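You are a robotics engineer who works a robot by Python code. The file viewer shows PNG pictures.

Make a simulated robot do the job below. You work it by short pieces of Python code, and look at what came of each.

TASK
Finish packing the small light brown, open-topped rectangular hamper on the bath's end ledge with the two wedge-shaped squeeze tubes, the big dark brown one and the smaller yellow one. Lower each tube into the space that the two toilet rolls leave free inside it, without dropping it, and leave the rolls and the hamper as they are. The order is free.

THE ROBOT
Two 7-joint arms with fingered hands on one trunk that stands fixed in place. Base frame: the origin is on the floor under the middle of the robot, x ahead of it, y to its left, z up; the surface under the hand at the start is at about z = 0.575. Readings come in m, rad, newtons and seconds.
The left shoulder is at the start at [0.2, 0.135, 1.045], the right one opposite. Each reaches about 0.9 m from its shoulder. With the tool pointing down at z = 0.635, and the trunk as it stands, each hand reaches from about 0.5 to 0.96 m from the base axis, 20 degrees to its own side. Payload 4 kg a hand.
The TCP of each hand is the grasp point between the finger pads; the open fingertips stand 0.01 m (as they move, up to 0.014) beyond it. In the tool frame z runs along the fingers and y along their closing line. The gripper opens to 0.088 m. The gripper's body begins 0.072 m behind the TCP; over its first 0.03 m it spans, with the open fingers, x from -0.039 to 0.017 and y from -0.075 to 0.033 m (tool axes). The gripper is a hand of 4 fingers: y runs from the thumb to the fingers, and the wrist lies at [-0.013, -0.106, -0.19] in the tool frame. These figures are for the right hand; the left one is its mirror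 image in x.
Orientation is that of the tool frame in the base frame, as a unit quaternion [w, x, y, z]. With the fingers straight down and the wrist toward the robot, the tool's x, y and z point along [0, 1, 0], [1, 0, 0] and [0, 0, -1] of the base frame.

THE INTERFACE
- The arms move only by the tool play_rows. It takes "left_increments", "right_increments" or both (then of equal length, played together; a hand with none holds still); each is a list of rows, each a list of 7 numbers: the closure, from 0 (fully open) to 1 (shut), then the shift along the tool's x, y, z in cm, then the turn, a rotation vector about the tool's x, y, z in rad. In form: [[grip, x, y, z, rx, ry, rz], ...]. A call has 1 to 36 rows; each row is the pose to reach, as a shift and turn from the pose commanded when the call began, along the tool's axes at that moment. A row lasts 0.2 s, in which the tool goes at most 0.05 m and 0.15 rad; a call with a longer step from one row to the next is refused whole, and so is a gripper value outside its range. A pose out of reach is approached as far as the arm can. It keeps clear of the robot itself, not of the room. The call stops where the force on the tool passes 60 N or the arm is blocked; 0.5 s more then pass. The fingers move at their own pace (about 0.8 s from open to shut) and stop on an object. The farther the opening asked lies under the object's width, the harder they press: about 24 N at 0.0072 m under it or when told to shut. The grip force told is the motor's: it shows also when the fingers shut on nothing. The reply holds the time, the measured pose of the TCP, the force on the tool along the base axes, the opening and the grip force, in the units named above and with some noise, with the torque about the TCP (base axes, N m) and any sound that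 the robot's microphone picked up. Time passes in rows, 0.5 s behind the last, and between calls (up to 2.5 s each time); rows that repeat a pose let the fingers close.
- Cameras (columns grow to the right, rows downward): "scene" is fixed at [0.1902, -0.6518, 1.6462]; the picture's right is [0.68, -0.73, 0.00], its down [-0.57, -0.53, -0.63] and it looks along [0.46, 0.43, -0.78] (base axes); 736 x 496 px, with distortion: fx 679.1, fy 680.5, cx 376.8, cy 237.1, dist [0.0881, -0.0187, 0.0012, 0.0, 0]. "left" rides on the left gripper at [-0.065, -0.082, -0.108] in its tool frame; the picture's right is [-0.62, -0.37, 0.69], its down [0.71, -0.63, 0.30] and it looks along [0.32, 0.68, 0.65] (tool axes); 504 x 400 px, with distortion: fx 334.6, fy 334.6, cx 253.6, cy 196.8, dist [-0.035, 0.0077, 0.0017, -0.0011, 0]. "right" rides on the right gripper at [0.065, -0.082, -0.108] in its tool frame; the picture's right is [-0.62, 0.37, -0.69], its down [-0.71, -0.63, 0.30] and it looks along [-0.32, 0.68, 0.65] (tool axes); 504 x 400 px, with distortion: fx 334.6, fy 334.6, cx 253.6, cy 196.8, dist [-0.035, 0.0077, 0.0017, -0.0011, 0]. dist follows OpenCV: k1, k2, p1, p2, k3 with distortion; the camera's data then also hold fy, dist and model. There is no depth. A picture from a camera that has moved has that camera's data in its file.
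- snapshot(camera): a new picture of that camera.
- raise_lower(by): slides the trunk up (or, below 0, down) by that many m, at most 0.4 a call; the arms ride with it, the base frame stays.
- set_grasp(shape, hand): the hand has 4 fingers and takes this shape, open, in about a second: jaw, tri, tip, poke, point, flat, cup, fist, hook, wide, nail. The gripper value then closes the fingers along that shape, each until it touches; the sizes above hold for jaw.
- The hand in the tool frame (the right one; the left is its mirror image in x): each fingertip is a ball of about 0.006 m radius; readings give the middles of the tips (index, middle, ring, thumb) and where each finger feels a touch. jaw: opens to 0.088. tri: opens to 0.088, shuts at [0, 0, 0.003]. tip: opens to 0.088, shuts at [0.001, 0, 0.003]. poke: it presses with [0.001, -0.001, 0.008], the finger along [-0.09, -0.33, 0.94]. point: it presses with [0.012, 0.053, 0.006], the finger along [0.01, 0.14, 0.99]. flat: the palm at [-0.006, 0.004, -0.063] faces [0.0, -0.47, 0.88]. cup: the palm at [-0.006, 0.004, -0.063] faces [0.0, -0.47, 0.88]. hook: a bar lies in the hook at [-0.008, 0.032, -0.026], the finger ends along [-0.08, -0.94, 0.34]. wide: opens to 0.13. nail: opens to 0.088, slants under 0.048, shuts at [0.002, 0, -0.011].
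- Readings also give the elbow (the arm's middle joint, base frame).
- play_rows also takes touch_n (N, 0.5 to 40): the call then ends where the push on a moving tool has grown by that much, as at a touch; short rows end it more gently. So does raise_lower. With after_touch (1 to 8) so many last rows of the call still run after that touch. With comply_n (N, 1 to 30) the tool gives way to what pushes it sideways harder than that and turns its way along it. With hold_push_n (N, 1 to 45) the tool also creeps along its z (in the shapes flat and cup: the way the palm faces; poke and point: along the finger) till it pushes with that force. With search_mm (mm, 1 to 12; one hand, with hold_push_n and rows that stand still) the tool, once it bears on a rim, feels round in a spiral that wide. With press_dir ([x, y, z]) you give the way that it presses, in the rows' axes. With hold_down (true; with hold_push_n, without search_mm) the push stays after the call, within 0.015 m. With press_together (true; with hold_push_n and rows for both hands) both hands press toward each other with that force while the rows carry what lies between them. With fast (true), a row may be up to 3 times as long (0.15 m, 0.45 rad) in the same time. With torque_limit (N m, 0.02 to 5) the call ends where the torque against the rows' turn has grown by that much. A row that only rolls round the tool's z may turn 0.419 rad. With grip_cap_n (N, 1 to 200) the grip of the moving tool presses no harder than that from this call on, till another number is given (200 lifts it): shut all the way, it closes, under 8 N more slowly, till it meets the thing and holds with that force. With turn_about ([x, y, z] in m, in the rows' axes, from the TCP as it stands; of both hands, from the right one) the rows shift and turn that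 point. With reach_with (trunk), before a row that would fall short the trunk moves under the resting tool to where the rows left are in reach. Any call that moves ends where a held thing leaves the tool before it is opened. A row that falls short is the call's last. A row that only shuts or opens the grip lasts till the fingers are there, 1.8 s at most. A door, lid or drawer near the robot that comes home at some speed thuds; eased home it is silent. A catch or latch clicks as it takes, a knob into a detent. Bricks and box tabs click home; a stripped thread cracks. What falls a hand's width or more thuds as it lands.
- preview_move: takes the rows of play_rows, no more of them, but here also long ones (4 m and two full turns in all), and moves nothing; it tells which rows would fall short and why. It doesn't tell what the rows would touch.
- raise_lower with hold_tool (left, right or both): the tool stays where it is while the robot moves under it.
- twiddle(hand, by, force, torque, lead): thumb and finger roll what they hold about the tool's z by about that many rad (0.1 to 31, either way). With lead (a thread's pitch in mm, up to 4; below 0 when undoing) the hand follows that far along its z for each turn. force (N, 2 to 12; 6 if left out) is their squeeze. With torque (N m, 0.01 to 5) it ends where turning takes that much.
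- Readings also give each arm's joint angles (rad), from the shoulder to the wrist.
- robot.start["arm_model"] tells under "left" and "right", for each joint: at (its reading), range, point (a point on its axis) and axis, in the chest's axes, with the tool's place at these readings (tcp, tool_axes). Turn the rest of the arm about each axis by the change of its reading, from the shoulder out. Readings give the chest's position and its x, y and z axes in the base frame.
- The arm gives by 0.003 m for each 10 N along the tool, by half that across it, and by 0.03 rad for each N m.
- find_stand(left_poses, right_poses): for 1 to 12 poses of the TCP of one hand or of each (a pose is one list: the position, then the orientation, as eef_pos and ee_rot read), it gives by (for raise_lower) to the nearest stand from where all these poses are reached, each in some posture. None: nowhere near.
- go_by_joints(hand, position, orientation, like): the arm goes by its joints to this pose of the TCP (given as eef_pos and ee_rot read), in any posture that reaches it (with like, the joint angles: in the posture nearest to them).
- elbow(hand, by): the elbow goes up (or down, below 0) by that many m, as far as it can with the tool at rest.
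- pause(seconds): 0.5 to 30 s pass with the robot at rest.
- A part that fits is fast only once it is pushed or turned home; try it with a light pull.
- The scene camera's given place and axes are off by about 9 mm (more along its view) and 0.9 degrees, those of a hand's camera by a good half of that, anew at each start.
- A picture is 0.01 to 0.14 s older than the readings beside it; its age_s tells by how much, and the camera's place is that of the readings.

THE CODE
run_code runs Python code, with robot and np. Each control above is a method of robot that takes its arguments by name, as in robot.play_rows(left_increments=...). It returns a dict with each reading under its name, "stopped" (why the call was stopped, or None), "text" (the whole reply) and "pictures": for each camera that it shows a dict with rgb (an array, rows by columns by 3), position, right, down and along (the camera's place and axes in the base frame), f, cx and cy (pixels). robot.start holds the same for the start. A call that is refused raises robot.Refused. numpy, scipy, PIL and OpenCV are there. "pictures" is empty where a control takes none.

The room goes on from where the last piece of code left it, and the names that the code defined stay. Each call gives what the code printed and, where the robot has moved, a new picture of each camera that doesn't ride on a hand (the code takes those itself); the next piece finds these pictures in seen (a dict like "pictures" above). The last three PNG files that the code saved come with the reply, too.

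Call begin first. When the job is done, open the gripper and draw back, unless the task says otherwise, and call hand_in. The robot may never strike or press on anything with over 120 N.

Request:
begin()

```text
The code runs in /workdir/runs/start0.
t: 0.0
left_eef_pos: [0.636, 0.0581, 1.0751]
left_ee_rot: [-0.001, 0.707, 0.708, 0.0]
left_contact_force: [-0.4, -0.6, 0.3]
left_moment: [0.0, 0.04, 0.01]
left_grip_width: 0.0876
left_grasp_force: 0.1
left_shape: jaw
left_fingertips: [[-0.0051, 0.0491, 0.0024], [0.0091, 0.0502, 0.0028], [0.0232, 0.0495, 0.0006], [0.0002, -0.0504, 0.0001]]
left_joint angles: [-0.15, 0.019, 0.04, 2.11, -0.307, 0.391, 0.44]
left_elbow: [0.244, 0.1247, 1.4044]
right_eef_pos: [0.4484, -0.3308, 1.1388]
right_ee_rot: [-0.001, 0.707, 0.707, 0.0]
right_contact_force: [-1.0, 0.1, -0.5]
right_moment: [0.04, -0.04, -0.01]
right_grip_width: 0.0878
right_grasp_force: 0.1
right_shape: jaw
right_fingertips: [[0.0051, 0.0489, 0.0023], [-0.0094, 0.05, 0.0027], [-0.0231, 0.0499, 0.0003], [0.0001, -0.0494, 0.0011]]
right_joint angles: [0.073, -0.375, -0.668, 2.185, 0.283, 0.791, -0.918]
right_elbow: [0.0916, -0.1477, 1.3904]
trunk travel left (down, up): [-0.5, 0.27]
chest position: [0.2011, -0.0002, 1.0455]
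chest axes: [[1.0, 0.0, -0.001], [0.0, 1.0, 0.0002], [0.001, -0.0002, 1.0]]
at 0 s; pictures: scene
```

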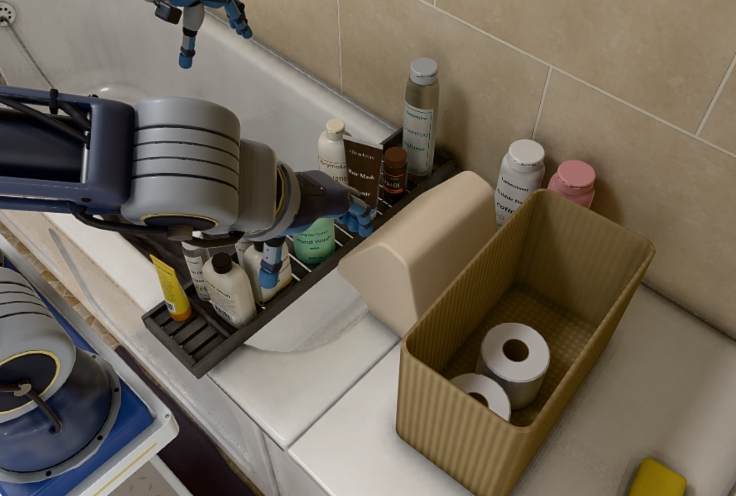

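```python
from PIL import Image
import cv2, json
print(robot.start.keys())
print(json.dumps(robot.start['arm_model'],default=lambda a:a.tolist()))
sc=robot.start['pictures']['scene']
print({k:v for k,v in sc.items() if k!='rgb'})
Image.fromarray(sc['rgb']).resize((1472,992),Image.LANCZOS).save('scene.png')
for c in ['left','right']:
    r=robot.snapshot(camera=c)
    p=r['pictures'][c]
    print({k:v for k,v in p.items() if k!='rgb'})
    Image.fromarray(p['rgb']).resize((1008,800),Image.LANCZOS).save(c+'.png')
```

```text
dict_keys(['stopped', 'text', 't', 'left_eef_pos', 'left_ee_rot', 'left_contact_force', 'left_moment', 'left_grip_width', 'left_grasp_force', 'left_shape', 'left_fingertips', 'left_joint angles', 'left_elbow', 'right_eef_pos', 'right_ee_rot', 'right_contact_force', 'right_moment', 'right_grip_width', 'right_grasp_force', 'right_shape', 'right_fingertips', 'right_joint angles', 'right_elbow', 'trunk travel left (down, up)', 'chest position', 'chest axes', 'pictures', 'arm_model'])
{"left": {"at": [-0.1508, 0.0199, 0.04067, 2.11063, -0.3077, 0.3906, 0.43895], "range": [[-2.16421, 2.16421], [-1.46608, 2.05949], [-2.56563, 2.56563], [0.03491, 2.56563], [-2.86234, 2.86234], [-2.00713, 2.00713], [-3.00197, 3.00197]], "point": [[-0.0009, 0.1351, -0.1495], [-0.0011, 0.1352, 0.0005], [0.001, 0.1349, 0.1086], [0.042, 0.1271, 0.3601], [0.1464, 0.1068, 0.3372], [0.3273, 0.0717, 0.222], [0.3695, 0.0717, 0.1662]], "axis": [[-0.001, 0.0002, 1.0], [0.1502, 0.9887, 0.0], [-0.0187, 0.0028, -0.9998], [0.1904, 0.9817, -0.0008], [-0.8323, 0.1618, 0.5302], [0.3391, 0.9052, 0.256], [-0.6026, 0.0, 0.798]], "slides": [false, false, false, false, false, false, false], "tcp": [0.4334, 0.0591, 0.0323], "tool_axes": [[-0.0001, 1.0, -0.0001], [1.0, 0.0001, 0.001], [0.001, -0.0001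, -1.0]]}, "right": {"at": [0.07348, -0.37559, -0.66933, 2.18585, 0.28327, 0.79098, -0.91752], "range": [[-2.16421, 2.16421], [-1.46608, 2.05949], [-2.56563, 2.56563], [0.03491, 2.56563], [-2.86234, 2.86234], [-2.00713, 2.00713], [-3.00197, 3.00197]], "point": [[-0.0009, -0.1349, -0.1495], [-0.0011, -0.1348, 0.0005], [-0.0407, -0.1319, 0.101], [-0.108, -0.15, 0.3463], [-0.0259, -0.2212, 0.3498], [0.1411, -0.344, 0.2844], [0.1832, -0.344, 0.2285]], "axis": [[0.001, -0.0002, -1.0], [0.0733, 0.9973, -0.0001], [-0.3668, 0.027, 0.9299], [0.6329, 0.7399, 0.2281], [0.7685, -0.5646, -0.301], [0.6339, 0.6081, 0.4778], [0.6021, -0.0002, -0.7984]], "slides": [false, false, false, false, false, false, false], "tcp": [0.2471, -0.3314, 0.0946], "tool_axes": [[-0.0001, 1.0, -0.0004], [1.0, 0.0001, 0.0003], [0.0003, -0.0004, -1.0]]}}
{'position': array([ 0.1902, -0.6518,  1.6462]), 'right': array([ 0.6802, -0.7331,  0.    ]), 'down': array([-0.5688, -0.5278, -0.6308]), 'along': array([ 0.4624,  0.4291, -0.7759]), 'f': 679.1, 'cx': 376.8, 'cy': 237.1, 'fy': 680.5, 'dist': array([ 0.0881, -0.0187,  0.0012,  0.    ,  0.    ]), 'model': 'radial', 'age_s': 0.031}
{'position': array([ 0.5533, -0.0078,  1.1843]), 'right': array([-0.3698, -0.6195, -0.6924]), 'down': array([-0.6307,  0.7147, -0.3026]), 'along': array([ 0.6823,  0.3248, -0.655 ]), 'f': 334.6, 'cx': 253.6, 'cy': 196.8, 'fy': 334.6, 'dist': array([-0.035 ,  0.0077,  0.0017, -0.0011,  0.    ]), 'model': 'radial', 'age_s': 0.044}
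{'position': array([ 0.3678, -0.2669,  1.2463]), 'right': array([ 0.3689, -0.6194,  0.6931]), 'down': array([-0.6298, -0.715 , -0.3037]), 'along': array([ 0.6836, -0.3245, -0.6538]), 'f': 334.6, 'cx': 253.6, 'cy': 196.8, 'fy': 334.6, 'dist': array([-0.035 ,  0.0077,  0.0017, -0.0011,  0.    ]), 'model': 'radial', 'age_s': 0.032}
at 0 s; pictures: scene.png, left.png, right.png
```

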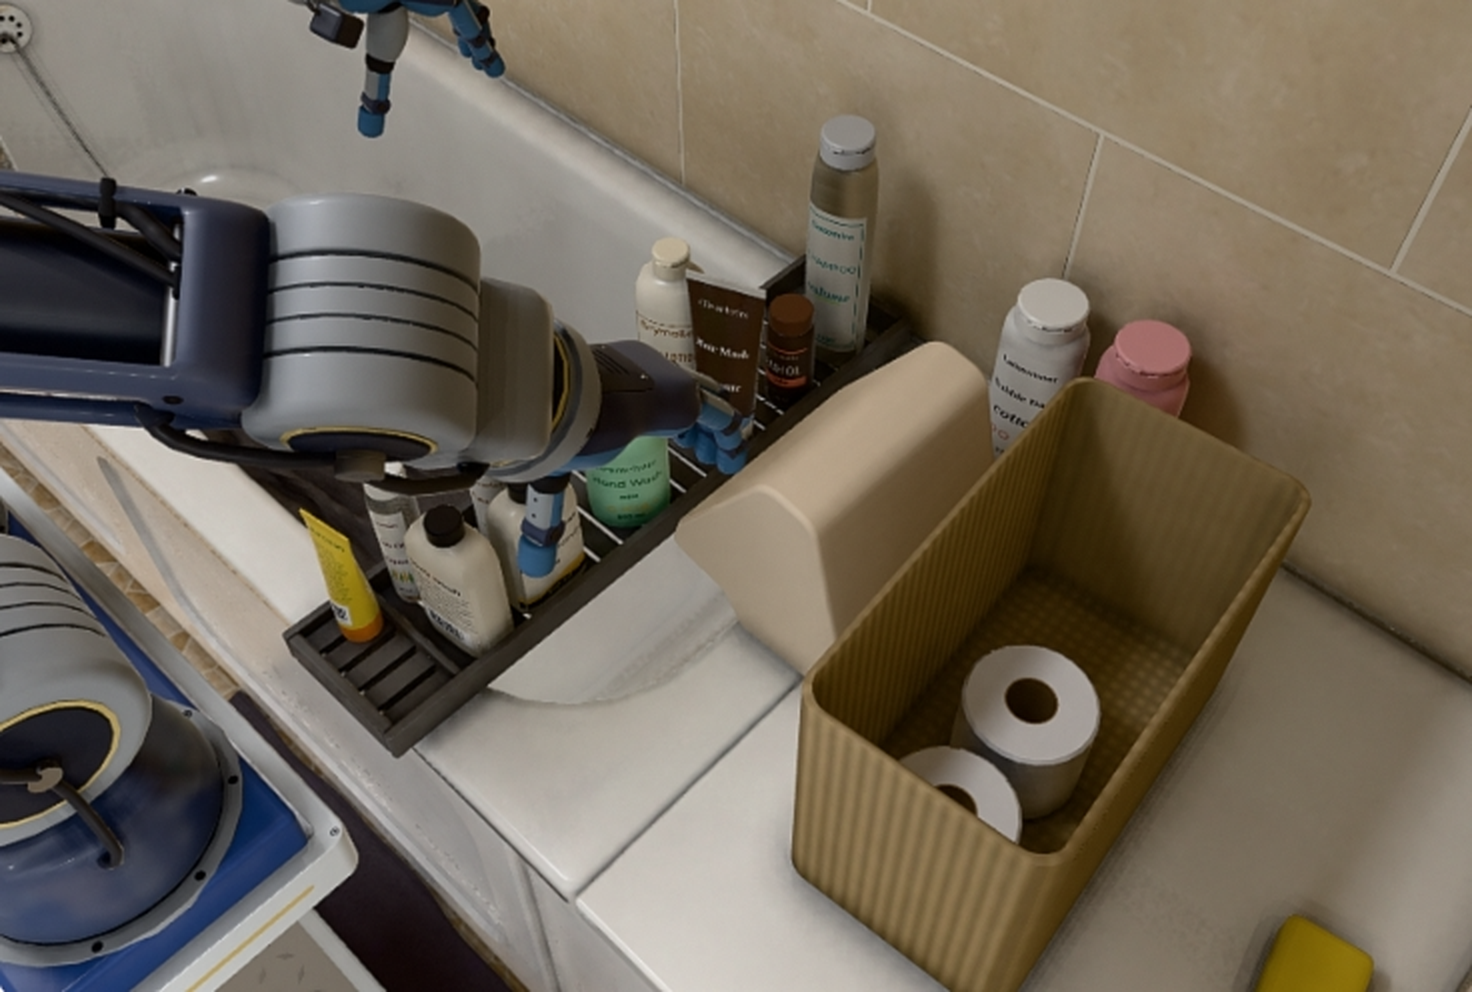

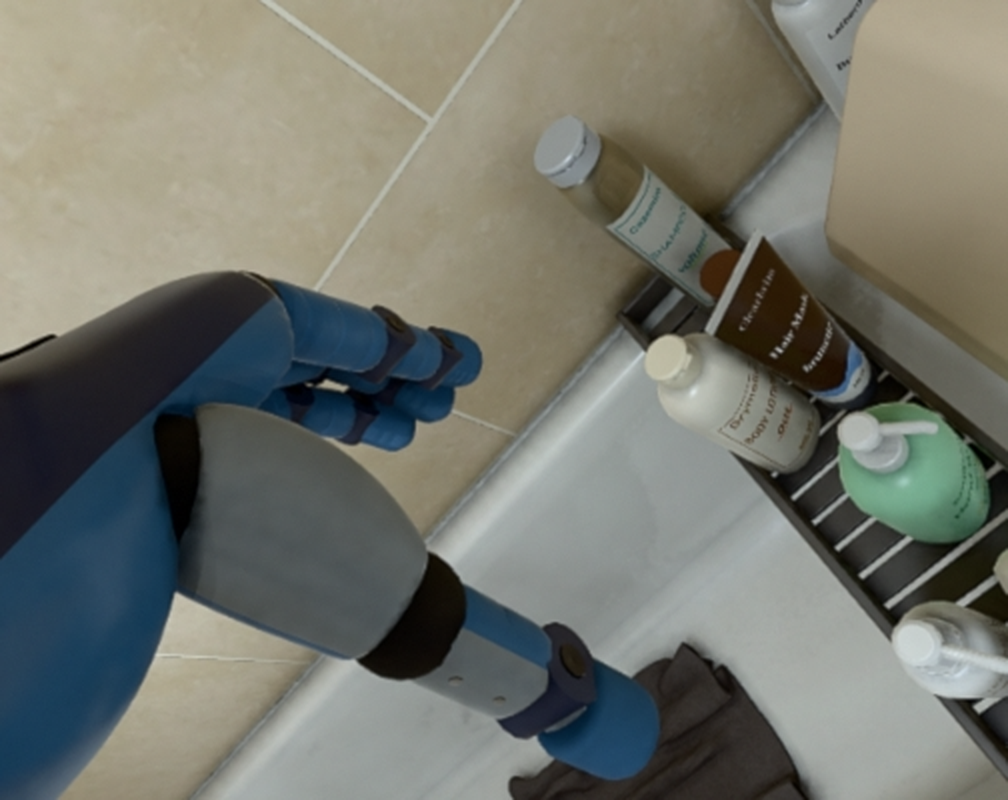

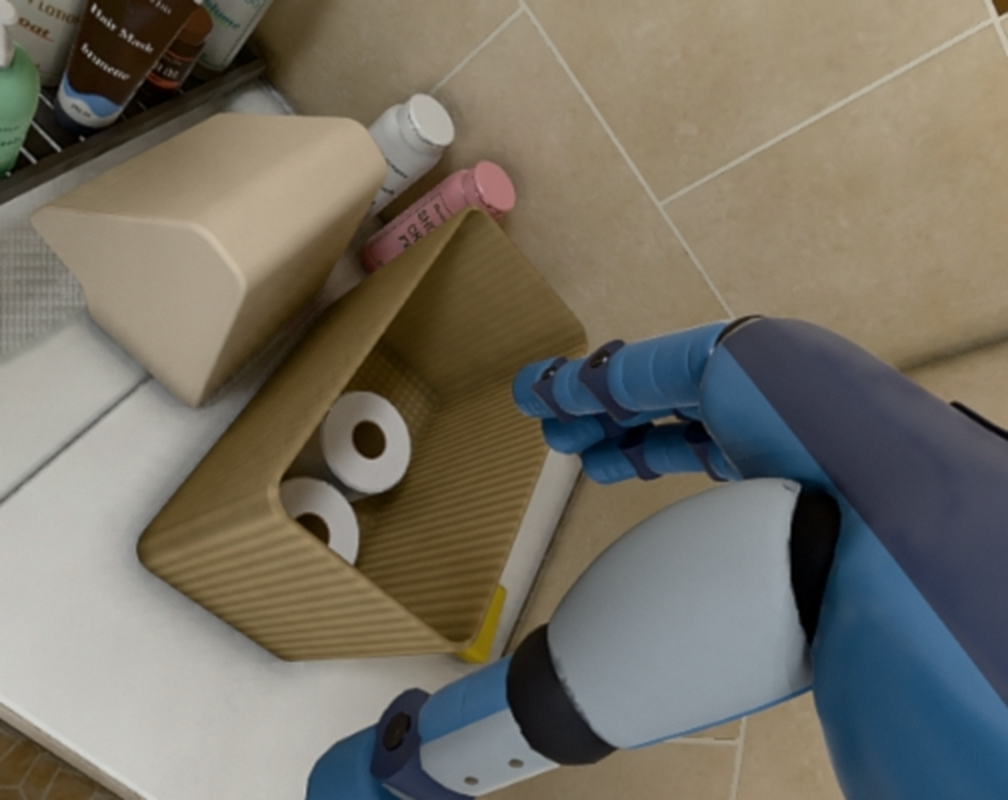

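```python
from scipy.spatial.transform import Rotation as Rot, Slerp
np.set_printoptions(precision=4,suppress=True,linewidth=150)
PICS={}
def snap(c,name,scale=2):
    r=robot.snapshot(camera=c); p=r['pictures'][c]; PICS[name]=p
    global last; last=r
    h,w=p['rgb'].shape[:2]
    Image.fromarray(p['rgb']).resize((w*scale,h*scale),Image.LANCZOS).save(name+'.png')
    return p
def Kof(p): return np.array([[p['f'],0,p['cx']],[0,p.get('fy',p['f']),p['cy']],[0,0,1.]])
def Rof(p):
    M=np.array([p['right'],p['down'],p['along']]); u,s,v=np.linalg.svd(M); return u@v
def ray(p,uv,s=2):
    u=(np.array(uv,float)+.5)/s-.5
    n=cv2.undistortPoints(u.reshape(1,1,2),Kof(p),np.array(p['dist'],float)).ravel()
    d=Rof(p).T@np.array([n[0],n[1],1]); return np.array(p['position']),d/np.linalg.norm(d)
def proj(p,X,s=2):
    X=np.atleast_2d(np.array(X,float)); Xc=(X-p['position'])@Rof(p).T
    uv,_=cv2.projectPoints(Xc,np.zeros(3),np.zeros(3),Kof(p),np.array(p['dist'],float))
    return (uv.reshape(-1,2)+.5)*s-.5
def atz(p,uv,z,s=2):
    o,d=ray(p,uv,s); return o+d*(z-o[2])/d[2]
def tri(obs,s=2):
    A=np.zeros((3,3));b=np.zeros(3);L=[]
    for n,uv in obs:
        o,d=ray(PICS[n],uv,s);M=np.eye(3)-np.outer(d,d);A+=M;b+=M@o;L.append((o,M))
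    X=np.linalg.solve(A,b); return X,np.array([np.linalg.norm(M@(X-o)) for o,M in L])
PICS['s0']=sc
snap('left','l0');snap('right','r0')
print('ham FL top',tri([('s0',(1080,378)),('r0',(474,208))]))
print('ham FR top',tri([('s0',(1310,492)),('r0',(586,335))]))
print('ham NL top',tri([('s0',(806,685)),('r0',(272,490))]))
print('ham NR top',tri([('s0',(1050,864)),('r0',(465,650))]))
print('ham NL bot',tri([('s0',(795,865)),('r0',(138,555))]))
print('roll2',tri([('s0',(1031,700)),('r0',(368,439))]))
print('roll1',tri([('s0',(950,805)),('r0',(311,531))]))
print('brown L',tri([('s0',(688,272)),('l0',(706,330))]))
print('brown R',tri([('s0',(766,291)),('l0',(757,232))]))
print('brown bot',tri([('r0',(85,115)),('l0',(850,385))]))
print('shampoo',tri([('s0',(848,132)),('l0',(560,146))]))
print('lotion',tri([('s0',(671,249)),('l0',(665,357))]))
print('oil',tri([('s0',(791,307)),('l0',(720,272))]))
print('white',tri([('s0',(1053,300)),('r0',(430,120))]))
print('pink',tri([('s0',(1152,345)),('r0',(494,185))]))
print('beige',tri([('s0',(678,530)),('r0',(32,218))]))
print('beige',tri([('s0',(810,515)),('r0',(243,283))]))
for z in (0.575,0.59,0.6): print(atz(sc,(362,630),z))
```

```text
ham FL top (array([ 0.9224, -0.3302,  0.8448]), array([0.0029, 0.0029]))
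ham FR top (array([ 0.951 , -0.5185,  0.835 ]), array([0.0042, 0.0042]))
ham NL top (array([ 0.5632, -0.3563,  0.8412]), array([0.0032, 0.0032]))
ham NR top (array([ 0.5747, -0.5478,  0.8358]), array([0.0035, 0.0035]))
ham NL bot (array([ 0.5616, -0.3598,  0.5603]), array([0.0064, 0.0064]))
roll2 (array([ 0.7551, -0.4364,  0.6755]), array([0.0051, 0.0051]))
roll1 (array([ 0.638 , -0.4451,  0.6764]), array([0.0053, 0.0053]))
brown L (array([0.8359, 0.0247, 0.801 ]), array([0.0071, 0.0071]))
brown R (array([ 0.8635, -0.0454,  0.8016]), array([0.0055, 0.0055]))
brown bot (array([ 0.8479, -0.0118,  0.5927]), array([0.0014, 0.0014]))
shampoo (array([ 1.0169, -0.0042,  0.868 ]), array([0.0043, 0.0043]))
lotion (array([0.8463, 0.0578, 0.8012]), array([0.0064, 0.0064]))
oil (array([ 0.9401, -0.0106,  0.7068]), array([0.0069, 0.0069]))
white (array([ 1.033 , -0.2367,  0.793 ]), array([0.0031, 0.0031]))
pink (array([ 1.0341, -0.336 ,  0.8051]), array([0.0045, 0.0045]))
beige (array([ 0.693 , -0.0913,  0.6466]), array([0.0022, 0.0022]))
beige (array([ 0.6915, -0.2459,  0.8043]), array([0.0004, 0.0004]))
[0.4474 0.0806 0.575 ]
[0.4438 0.0703 0.59  ]
[0.4414 0.0635 0.6   ]
at 0 s; pictures: l0.png, r0.png
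```

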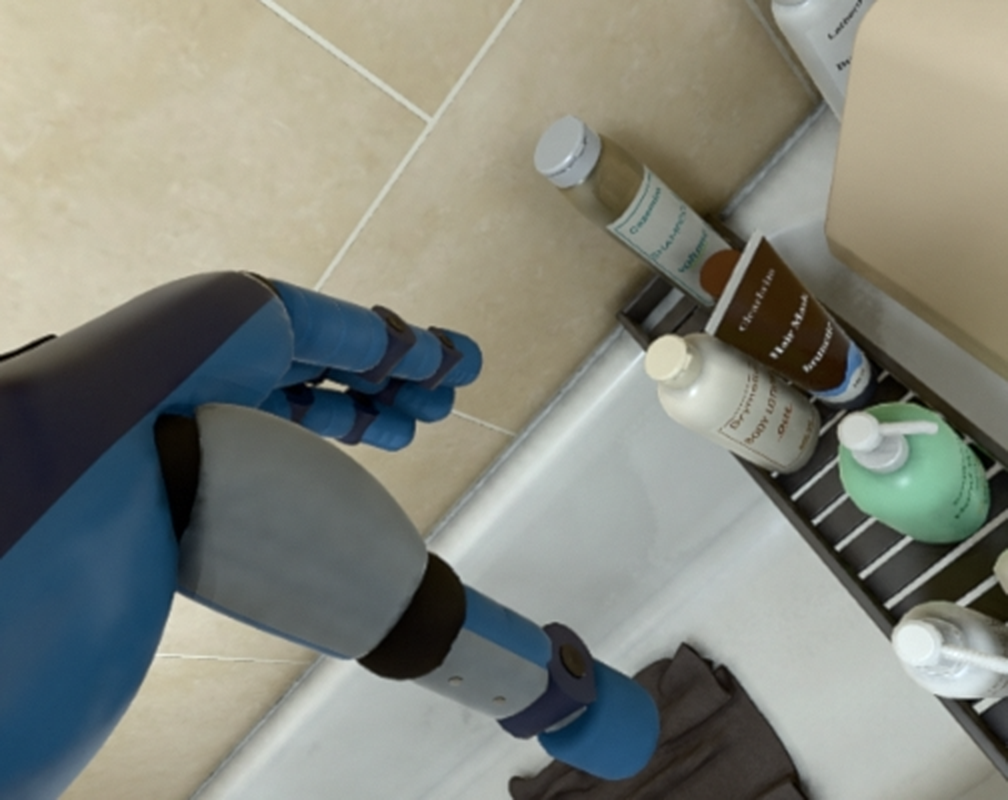

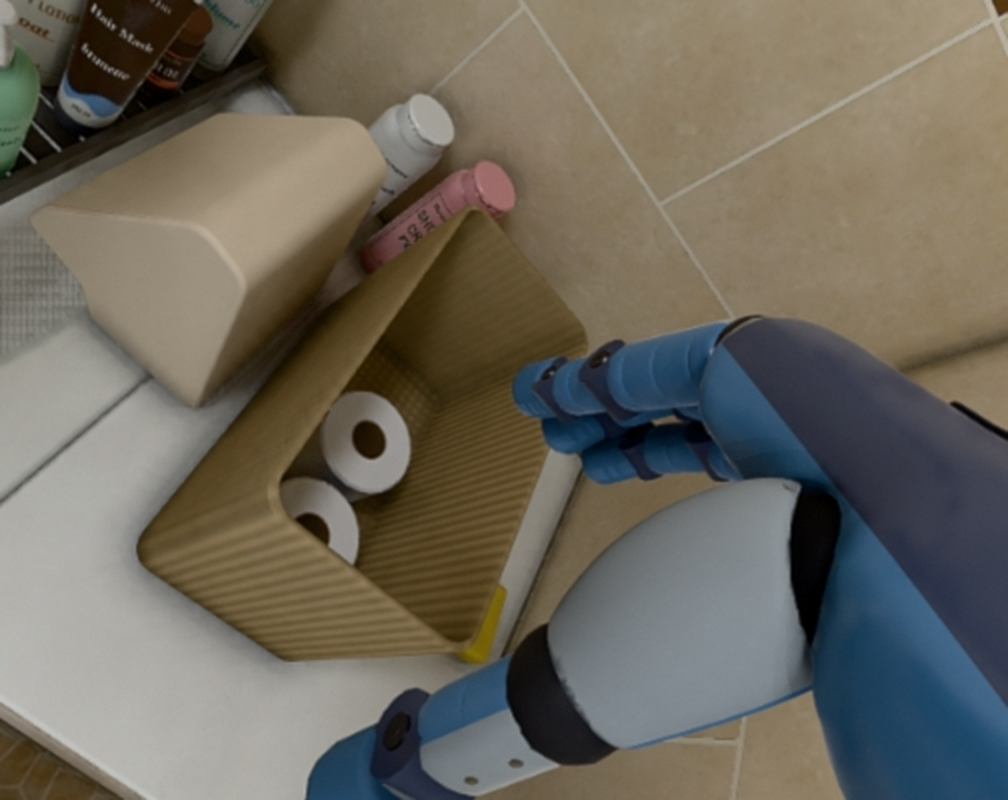

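```python
def q2R(q): return Rot.from_quat([q[1],q[2],q[3],q[0]]).as_matrix()
def R2q(R):
    q=Rot.from_matrix(R).as_quat(); return [float(q[3]),float(q[0]),float(q[1]),float(q[2])]
RD=np.array([[0,1,0],[1,0,0],[0,0,-1.]]).T
def ori(yaw=0,pitch=0,roll=0):
    # yaw about base z; pitch>0: fingers point outward (away from wrist), roll about heading
    return Rot.from_euler('z',yaw,degrees=True).as_matrix()@Rot.from_euler('x',roll,degrees=True).as_matrix()@Rot.from_euler('y',-pitch,degrees=True).as_matrix()@RD
CMD={h:(np.array(last[h+'_eef_pos']),q2R(last[h+'_ee_rot'])) for h in ('left','right')}
GRIP={'left':0.,'right':0.}
def meas(h): return np.array(last[h+'_eef_pos']),q2R(last[h+'_ee_rot'])
def sync(h): CMD[h]=meas(h)
def mkrows(h,wps,grip=None,step=0.03,rstep=0.1,hold=0):
    p0,R0=CMD[h]; g=GRIP[h] if grip is None else grip
    rows=[];pa,Ra=p0,R0
    for pb,Rb in wps:
        pb=np.array(pb,float); Rb=Ra if Rb is None else Rb
        rv=Rot.from_matrix(Ra.T@Rb).as_rotvec()
        n=max(1,int(np.ceil(max(np.linalg.norm(pb-pa)/step,np.linalg.norm(rv)/rstep))))
        for i in range(1,n+1):
            t=i/n; p=pa+(pb-pa)*t; R=Ra@Rot.from_rotvec(rv*t).as_matrix()
            rows.append([float(g)]+list(map(float,100*R0.T@(p-p0)))+list(map(float,Rot.from_matrix(R0.T@R).as_rotvec())))
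        pa,Ra=pb,Rb
    rows+= [rows[-1]]*hold
    return rows,(pa,Ra)
def rep(h):
    p,R=meas(h)
    print(h,'pos',p,'err',p-CMD[h][0],'roterr',np.round(np.degrees(Rot.from_matrix(R@CMD[h][1].T).as_rotvec()),2),'F',last[h+'_contact_force'],'w',last[h+'_grip_width'],'gf',last[h+'_grasp_force'],'stop',last['stopped'])
    print('  joints',last[h+'_joint angles'],'elbow',last[h+'_elbow'],'chest',last['chest position'])
    for l in last['text'].split('\n'):
        if any(w in l.lower() for w in ('sound','touch','short','thud','heard','note')): print('  >>',l)
def move(h,wps,grip=None,step=0.03,rstep=0.1,hold=0,**kw):
    global last
    rows,end=mkrows(h,wps,grip,step,rstep,hold)
    assert len(rows)<=36,len(rows)
    last=robot.play_rows(**{h+'_increments':rows},**kw)
    if grip is not None: GRIP[h]=grip
    CMD[h]=end
    rep(h)
    if last['stopped'] or np.linalg.norm(meas(h)[0]-end[0])>0.008: sync(h); print('  (synced)')
    return last
def prev(h,wps,step=0.04,rstep=0.14):
    rows,end=mkrows(h,wps,None,step,rstep)
    r=robot.preview_move(**{h+'_increments':rows}); print(r['text'] if isinstance(r,dict) else r)
prev('right',[((0.62,-0.44,1.08),ori(20,-25))])
prev('left',[((0.55,0.2,1.0),ori(-80,-10))])
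for yaw in (0,30,60,90):
    print(yaw,robot.find_stand(right_poses=[[0.44,0.07,0.70]+R2q(ori(yaw))]))
```

```text
Traceback (most recent call last):
  File "code3", line 9, in <module>
    CMD={h:(np.array(last[h+'_eef_pos']),q2R(last[h+'_ee_rot'])) for h in ('left','right')}
                     ~~~~^^^^^^^^^^^^^^
KeyError: 'left_eef_pos'
at 0 s; pictures: none, as the robot has not moved
```

```python
print(last.keys(), last['text'])
last=robot.start
def snap(c,name,scale=2):
    r=robot.snapshot(camera=c); p=r['pictures'][c]; PICS[name]=p
    h,w=p['rgb'].shape[:2]
    Image.fromarray(p['rgb']).resize((w*scale,h*scale),Image.LANCZOS).save(name+'.png')
    return p
CMD={h:(np.array(last[h+'_eef_pos']),q2R(last[h+'_ee_rot'])) for h in ('left','right')}
GRIP={'left':0.,'right':0.}
def meas(h): return np.array(last[h+'_eef_pos']),q2R(last[h+'_ee_rot'])
def sync(h): CMD[h]=meas(h)
def mkrows(h,wps,grip=None,step=0.03,rstep=0.1,hold=0):
    p0,R0=CMD[h]; g=GRIP[h] if grip is None else grip
    rows=[];pa,Ra=p0,R0
    for pb,Rb in wps:
        pb=np.array(pb,float); Rb=Ra if Rb is None else Rb
        rv=Rot.from_matrix(Ra.T@Rb).as_rotvec()
        n=max(1,int(np.ceil(max(np.linalg.norm(pb-pa)/step,np.linalg.norm(rv)/rstep))))
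        for i in range(1,n+1):
            t=i/n; p=pa+(pb-pa)*t; R=Ra@Rot.from_rotvec(rv*t).as_matrix()
            rows.append([float(g)]+list(map(float,100*R0.T@(p-p0)))+list(map(float,Rot.from_matrix(R0.T@R).as_rotvec())))
        pa,Ra=pb,Rb
    rows+= [rows[-1]]*hold
    return rows,(pa,Ra)
def rep(h):
    p,R=meas(h)
    print(h,'pos',p,'err',p-CMD[h][0],'roterr',np.round(np.degrees(Rot.from_matrix(R@CMD[h][1].T).as_rotvec()),2),'F',last[h+'_contact_force'],'w',last[h+'_grip_width'],'gf',last[h+'_grasp_force'],'stop',last['stopped'])
    print('  joints',last[h+'_joint angles'],'elbow',last[h+'_elbow'],'chest',last['chest position'])
    for l in last['text'].split('\n'):
        k=l.split(':')[0]
        if k not in robot.start or any(w in l.lower() for w in ('sound','touch','short','thud','heard','note')): print('  >>',l)
def move(h,wps,grip=None,step=0.03,rstep=0.1,hold=0,**kw):
    global last
    rows,end=mkrows(h,wps,grip,step,rstep,hold)
    assert len(rows)<=36,len(rows)
    last=robot.play_rows(**{h+'_increments':rows},**kw)
    if grip is not None: GRIP[h]=grip
    CMD[h]=end
    rep(h)
    if last['stopped'] or np.linalg.norm(meas(h)[0]-end[0])>0.008: sync(h); print('  (synced)')
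    return last
def prev(h,wps,step=0.04,rstep=0.14):
    rows,end=mkrows(h,wps,None,step,rstep)
    r=robot.preview_move(**{h+'_increments':rows}); print(r['text'] if isinstance(r,dict) else r)
prev('right',[((0.62,-0.44,1.08),ori(20,-25))])
prev('left',[((0.55,0.2,1.0),ori(-80,-10))])
for yaw in (0,30,60,90):
    print(yaw,robot.find_stand(right_poses=[[0.44,0.07,0.70]+R2q(ori(yaw))]))
```

```text
dict_keys(['stopped', 'text', 'taken', 'pictures']) taken
every row is in reach
right fingertips at the last pose, as now bent (base frame): [[0.659, -0.421, 1.058], [0.664, -0.434, 1.057], [0.67, -0.447, 1.059], [0.577, -0.456, 1.101]]
every row is in reach
left fingertips at the last pose, as now bent (base frame): [[0.552, 0.153, 0.991], [0.566, 0.154, 0.989], [0.58, 0.156, 0.992], [0.54, 0.249, 1.009]]
0 {'stopped': None, 'text': 'by: 0.0', 'by': 0.0, 'pictures': {}}
30 {'stopped': None, 'text': 'by: 0.1', 'by': 0.1, 'pictures': {}}
60 {'stopped': None, 'text': 'by: 0.0', 'by': 0.0, 'pictures': {}}
90 {'stopped': None, 'text': 'by: 0.0', 'by': 0.0, 'pictures': {}}
at 0 s; pictures: scene
```

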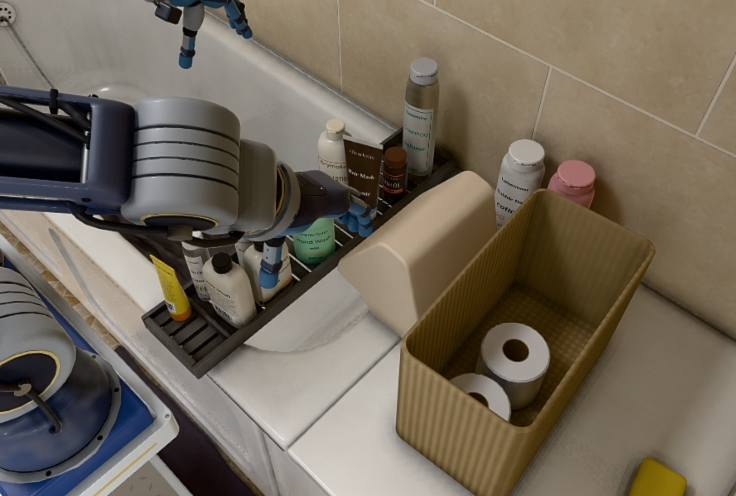

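```python
move('left',[((0.58,0.16,1.0),ori(-80,-10))],hold=1)
snap('left','l1')
move('right',[((0.68,-0.46,1.05),ori(15,-25))],hold=1)
snap('right','r1')
```

```text
left pos [0.5799 0.1604 1.0001] err [-0.0001  0.0004  0.0001] roterr [-0.2  -0.1   0.13] F [0.3, -0.1, 0.9] w 0.0876 gf 0.0 stop None
  joints [0.244, 0.246, -0.012, 2.032, 0.583, 0.988, -2.009] elbow [0.3207, 0.1685, 1.3885] chest [0.2011, -0.0001, 1.0455]
  >> left joints allow a turn about the tool's z of: [2.618, -1.047]
right pos [ 0.6785 -0.4607  1.05  ] err [-0.0015 -0.0007  0.    ] roterr [-0.31  0.08 -0.2 ] F [-0.1, -0.2, -0.1] w 0.088 gf 0.1 stop None
  joints [0.278, 0.777, -0.721, 1.101, 0.684, 1.342, -1.21] elbow [0.4538, -0.2326, 1.2808] chest [0.2016, -0.0002, 1.0454]
  >> right joints allow a turn about the tool's z of: [2.618, -0.698]
at 7 s; pictures: scene, l1.png, r1.png
```

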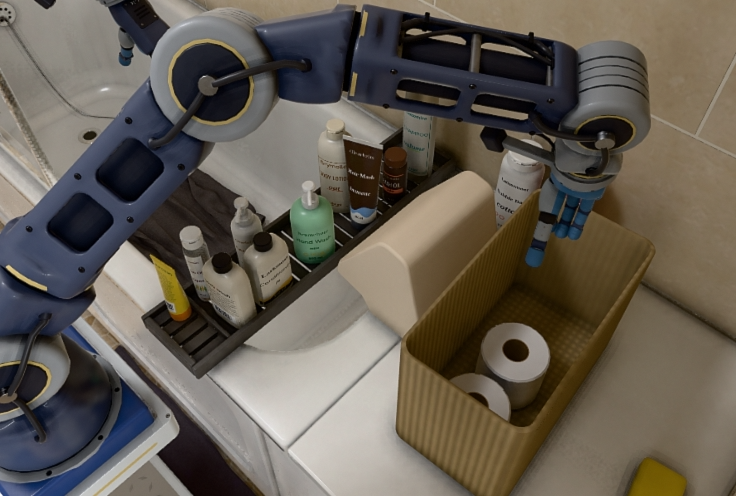

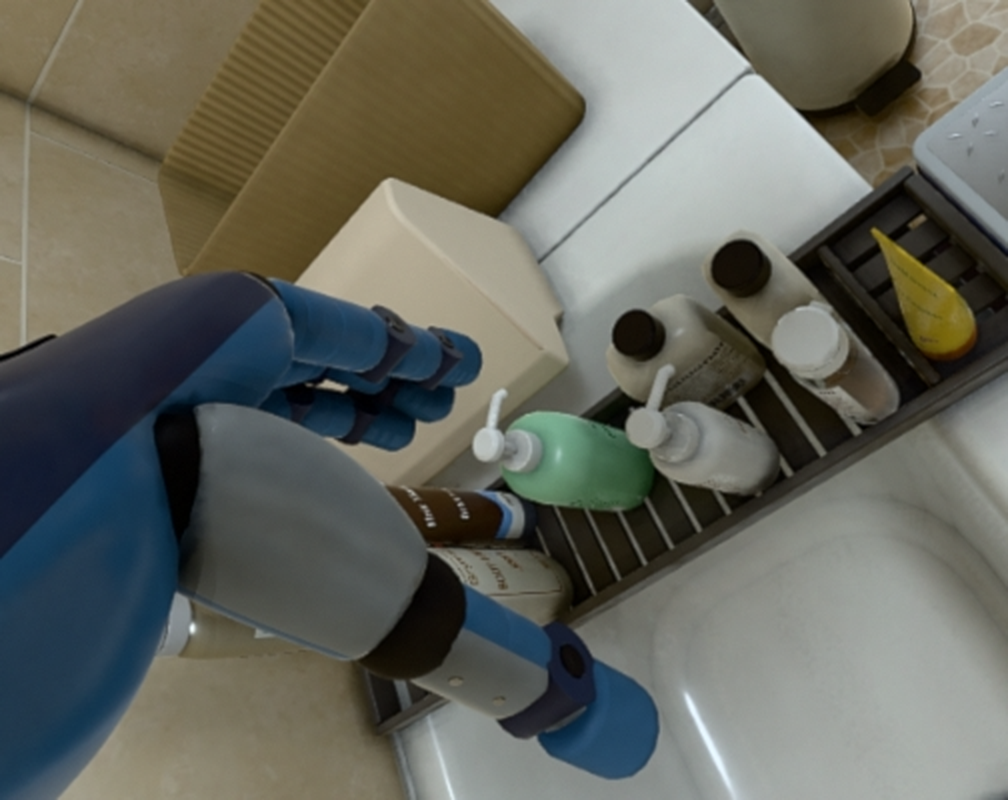

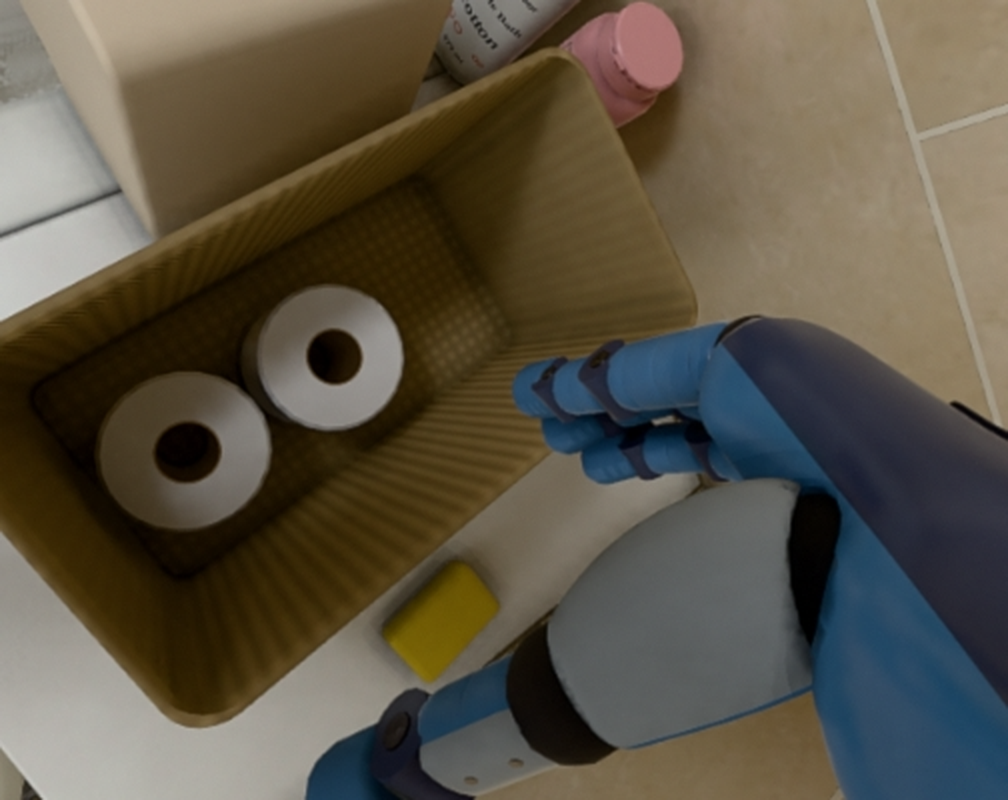

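```python
PICS['s1']=seen['scene']
def crop(name,box,out,z=4,s=2,pts=None):
    # box in 2x coordinates; draws ticks in 2x coords
    from PIL import ImageDraw
    p=PICS[name]; x0,y0,x1,y1=box
    im=Image.fromarray(p['rgb']).crop((x0//s,y0//s,x1//s,y1//s)); im=im.resize((im.width*s*z,im.height*s*z),Image.BICUBIC)
    d=ImageDraw.Draw(im)
    st=20 if z>=3 else 50
    for x in range((x0//st+1)*st,x1,st):
        d.line([((x-x0+.5)*z,0),((x-x0+.5)*z,8)],fill='red'); d.text(((x-x0)*z-8,10),str(x),fill='red')
    for y in range((y0//st+1)*st,y1,st):
        d.line([(0,(y-y0+.5)*z),(8,(y-y0+.5)*z)],fill='red'); d.text((10,(y-y0)*z-4),str(y),fill='red')
    if pts is not None:
        for u,v in proj(p,pts):
            a,b=(u-x0+.5)*z,(v-y0+.5)*z; d.ellipse([a-3,b-3,a+3,b+3],outline='lime')
    im.save(out)
move('left',[((0.72,0.2,0.98),ori(-85,-5))],hold=1)
snap('left','l2')
move('right',[((0.72,-0.25,1.05),ori(70,-10))],hold=1)
snap('right','r2')
crop('s1',(260,200,900,760),'c.png',z=2)
```

```text
left pos [0.7173 0.2005 0.9788] err [-0.0027  0.0005 -0.0012] roterr [-0.08  0.23  0.06] F [0.8, -0.3, -0.4] w 0.0876 gf 0.1 stop None
  joints [0.3, 0.654, 0.019, 1.44, 0.572, 1.227, -2.014] elbow [0.4406, 0.2065, 1.3045] chest [0.2021, 0.0009, 1.0446]
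  >> left joints allow a turn about the tool's z of: [1.745, -2.269]
right pos [ 0.7176 -0.2502  1.0492] err [-0.0024 -0.0002 -0.0008] roterr [-0.28 -0.19  0.13] F [0.0, -0.6, 0.3] w 0.088 gf 0.0 stop None
  joints [0.089, 0.593, -0.426, 1.354, 0.719, 1.358, -1.88] elbow [0.427, -0.1697, 1.3263] chest [0.2021, 0.001, 1.0444]
  >> right joints allow a turn about the tool's z of: [3.84, -1.047]
at 11 s; pictures: scene, l2.png, r2.png, c.png
```

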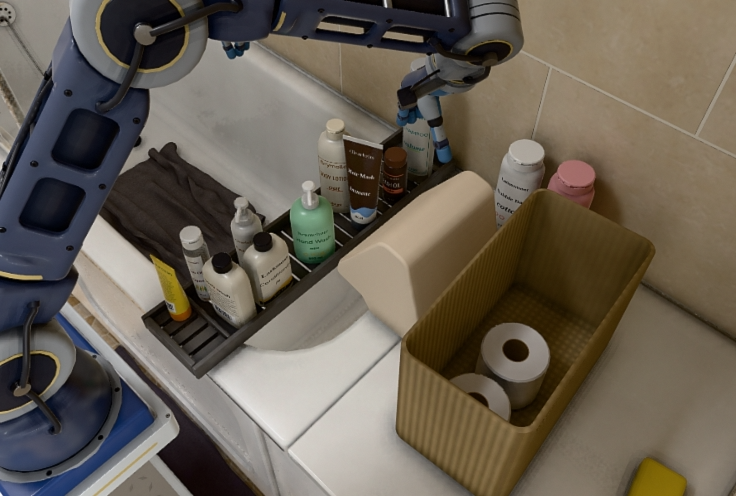

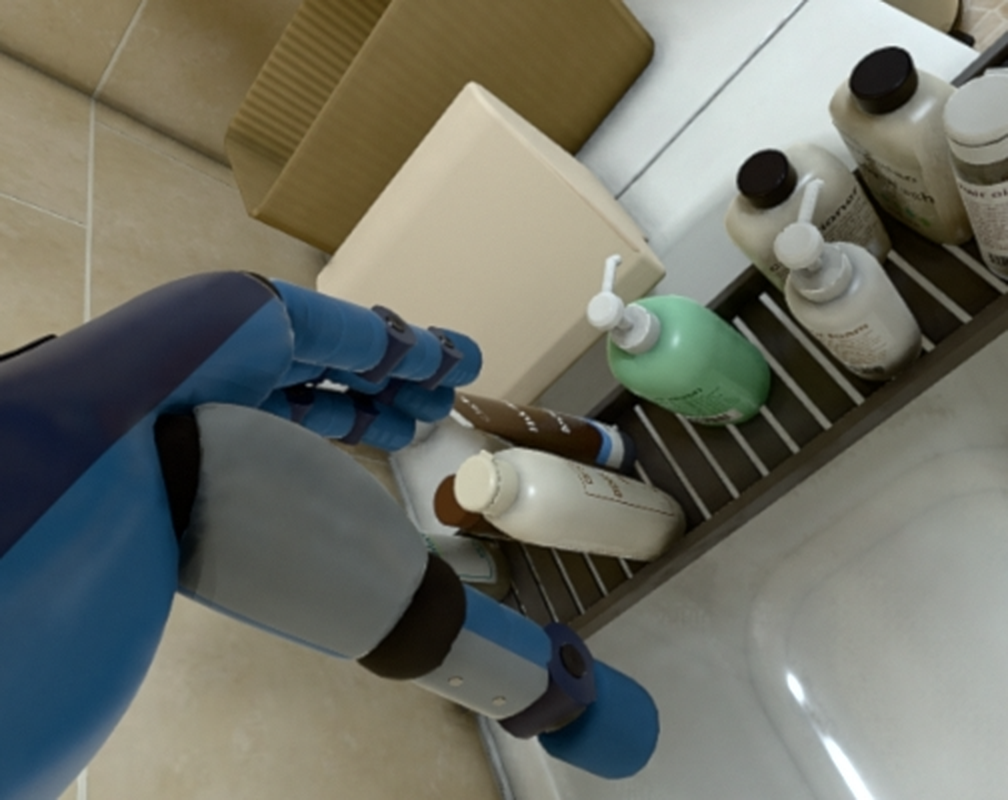

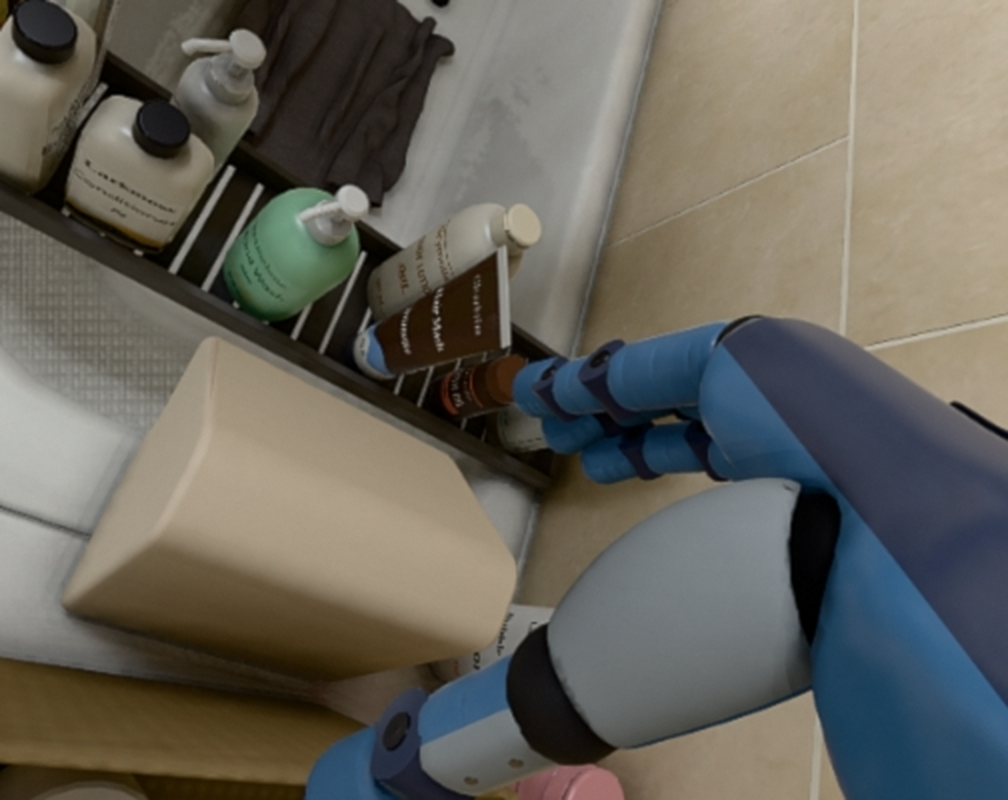

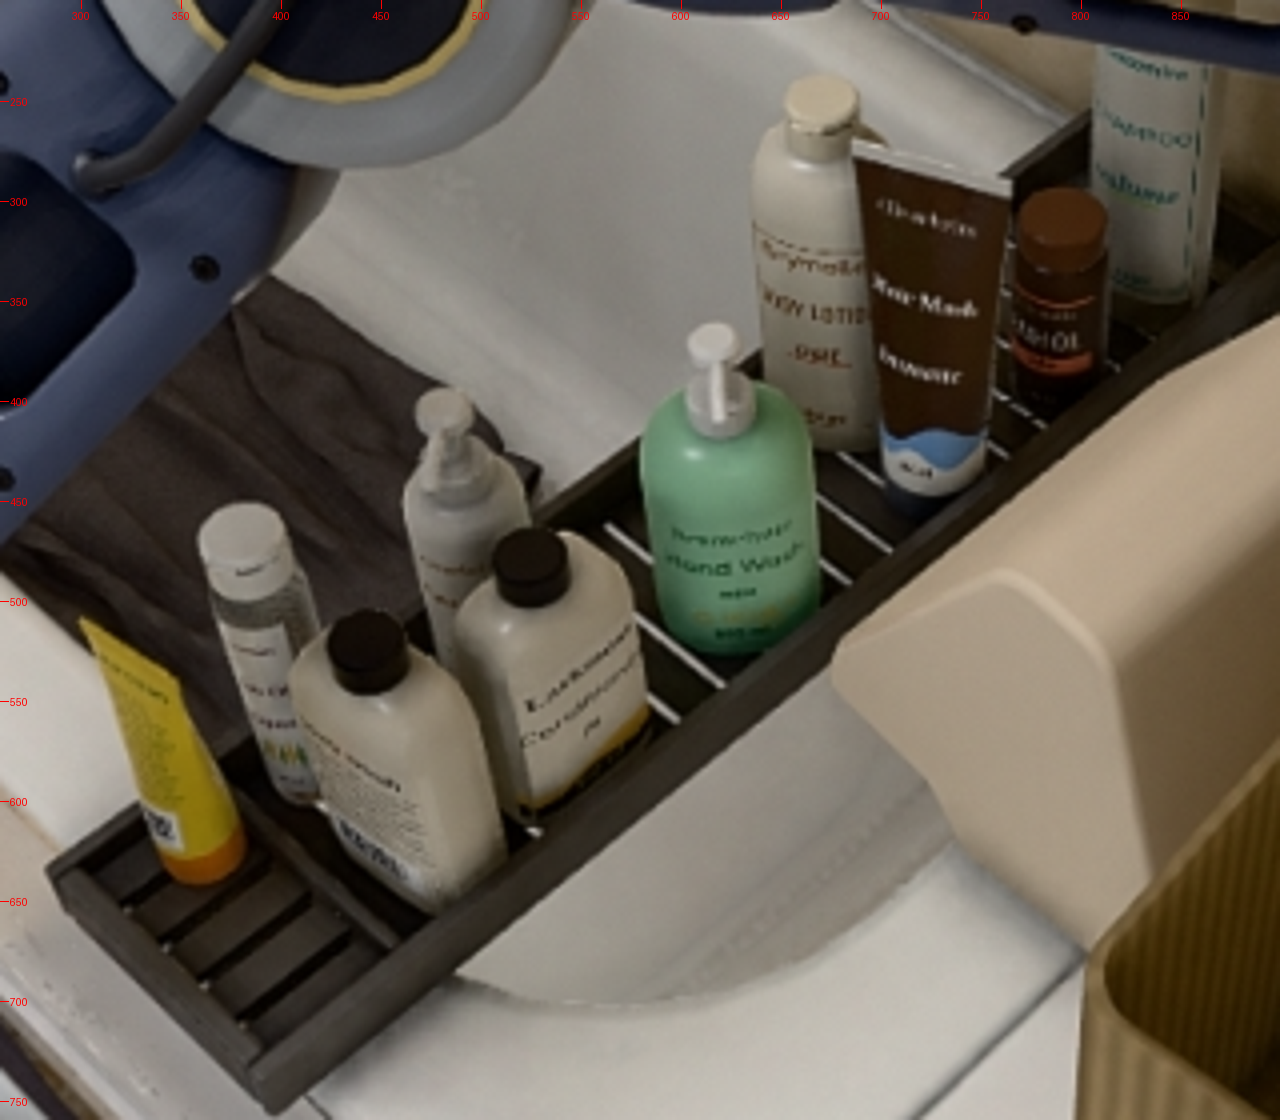

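```python
move('left',[((0.45,0.30,0.95),ori(-60,0))],hold=1)
snap('left','l3')
move('right',[((0.50,-0.12,0.95),ori(85,-5))],hold=1)
snap('right','r3')
```

```text
left pos [0.4481 0.303  0.9519] err [-0.0019  0.003   0.0019] roterr [ 0.14 -0.08 -0.2 ] F [1.0, 0.2, 0.5] w 0.0876 gf 0.1 stop None
  joints [0.759, 0.251, -0.173, 2.293, 0.747, 1.04, -2.522] elbow [0.2859, 0.227, 1.387] chest [0.2018, 0.0011, 1.0448]
  >> left joints allow a turn about the tool's z of: [2.793, -0.698]
right pos [ 0.4993 -0.119   0.9519] err [-0.0007  0.001   0.0019] roterr [-0.04  0.24 -0.06] F [0.2, -0.2, -0.2] w 0.088 gf 0.0 stop None
  joints [-0.044, 0.185, -0.305, 2.361, 0.81, 0.899, -2.356] elbow [0.3, -0.1431, 1.392] chest [0.2016, 0.0012, 1.0451]
  >> right joints allow a turn about the tool's z of: [0.524, -3.142]
at 16 s; pictures: scene, l3.png, r3.png
```

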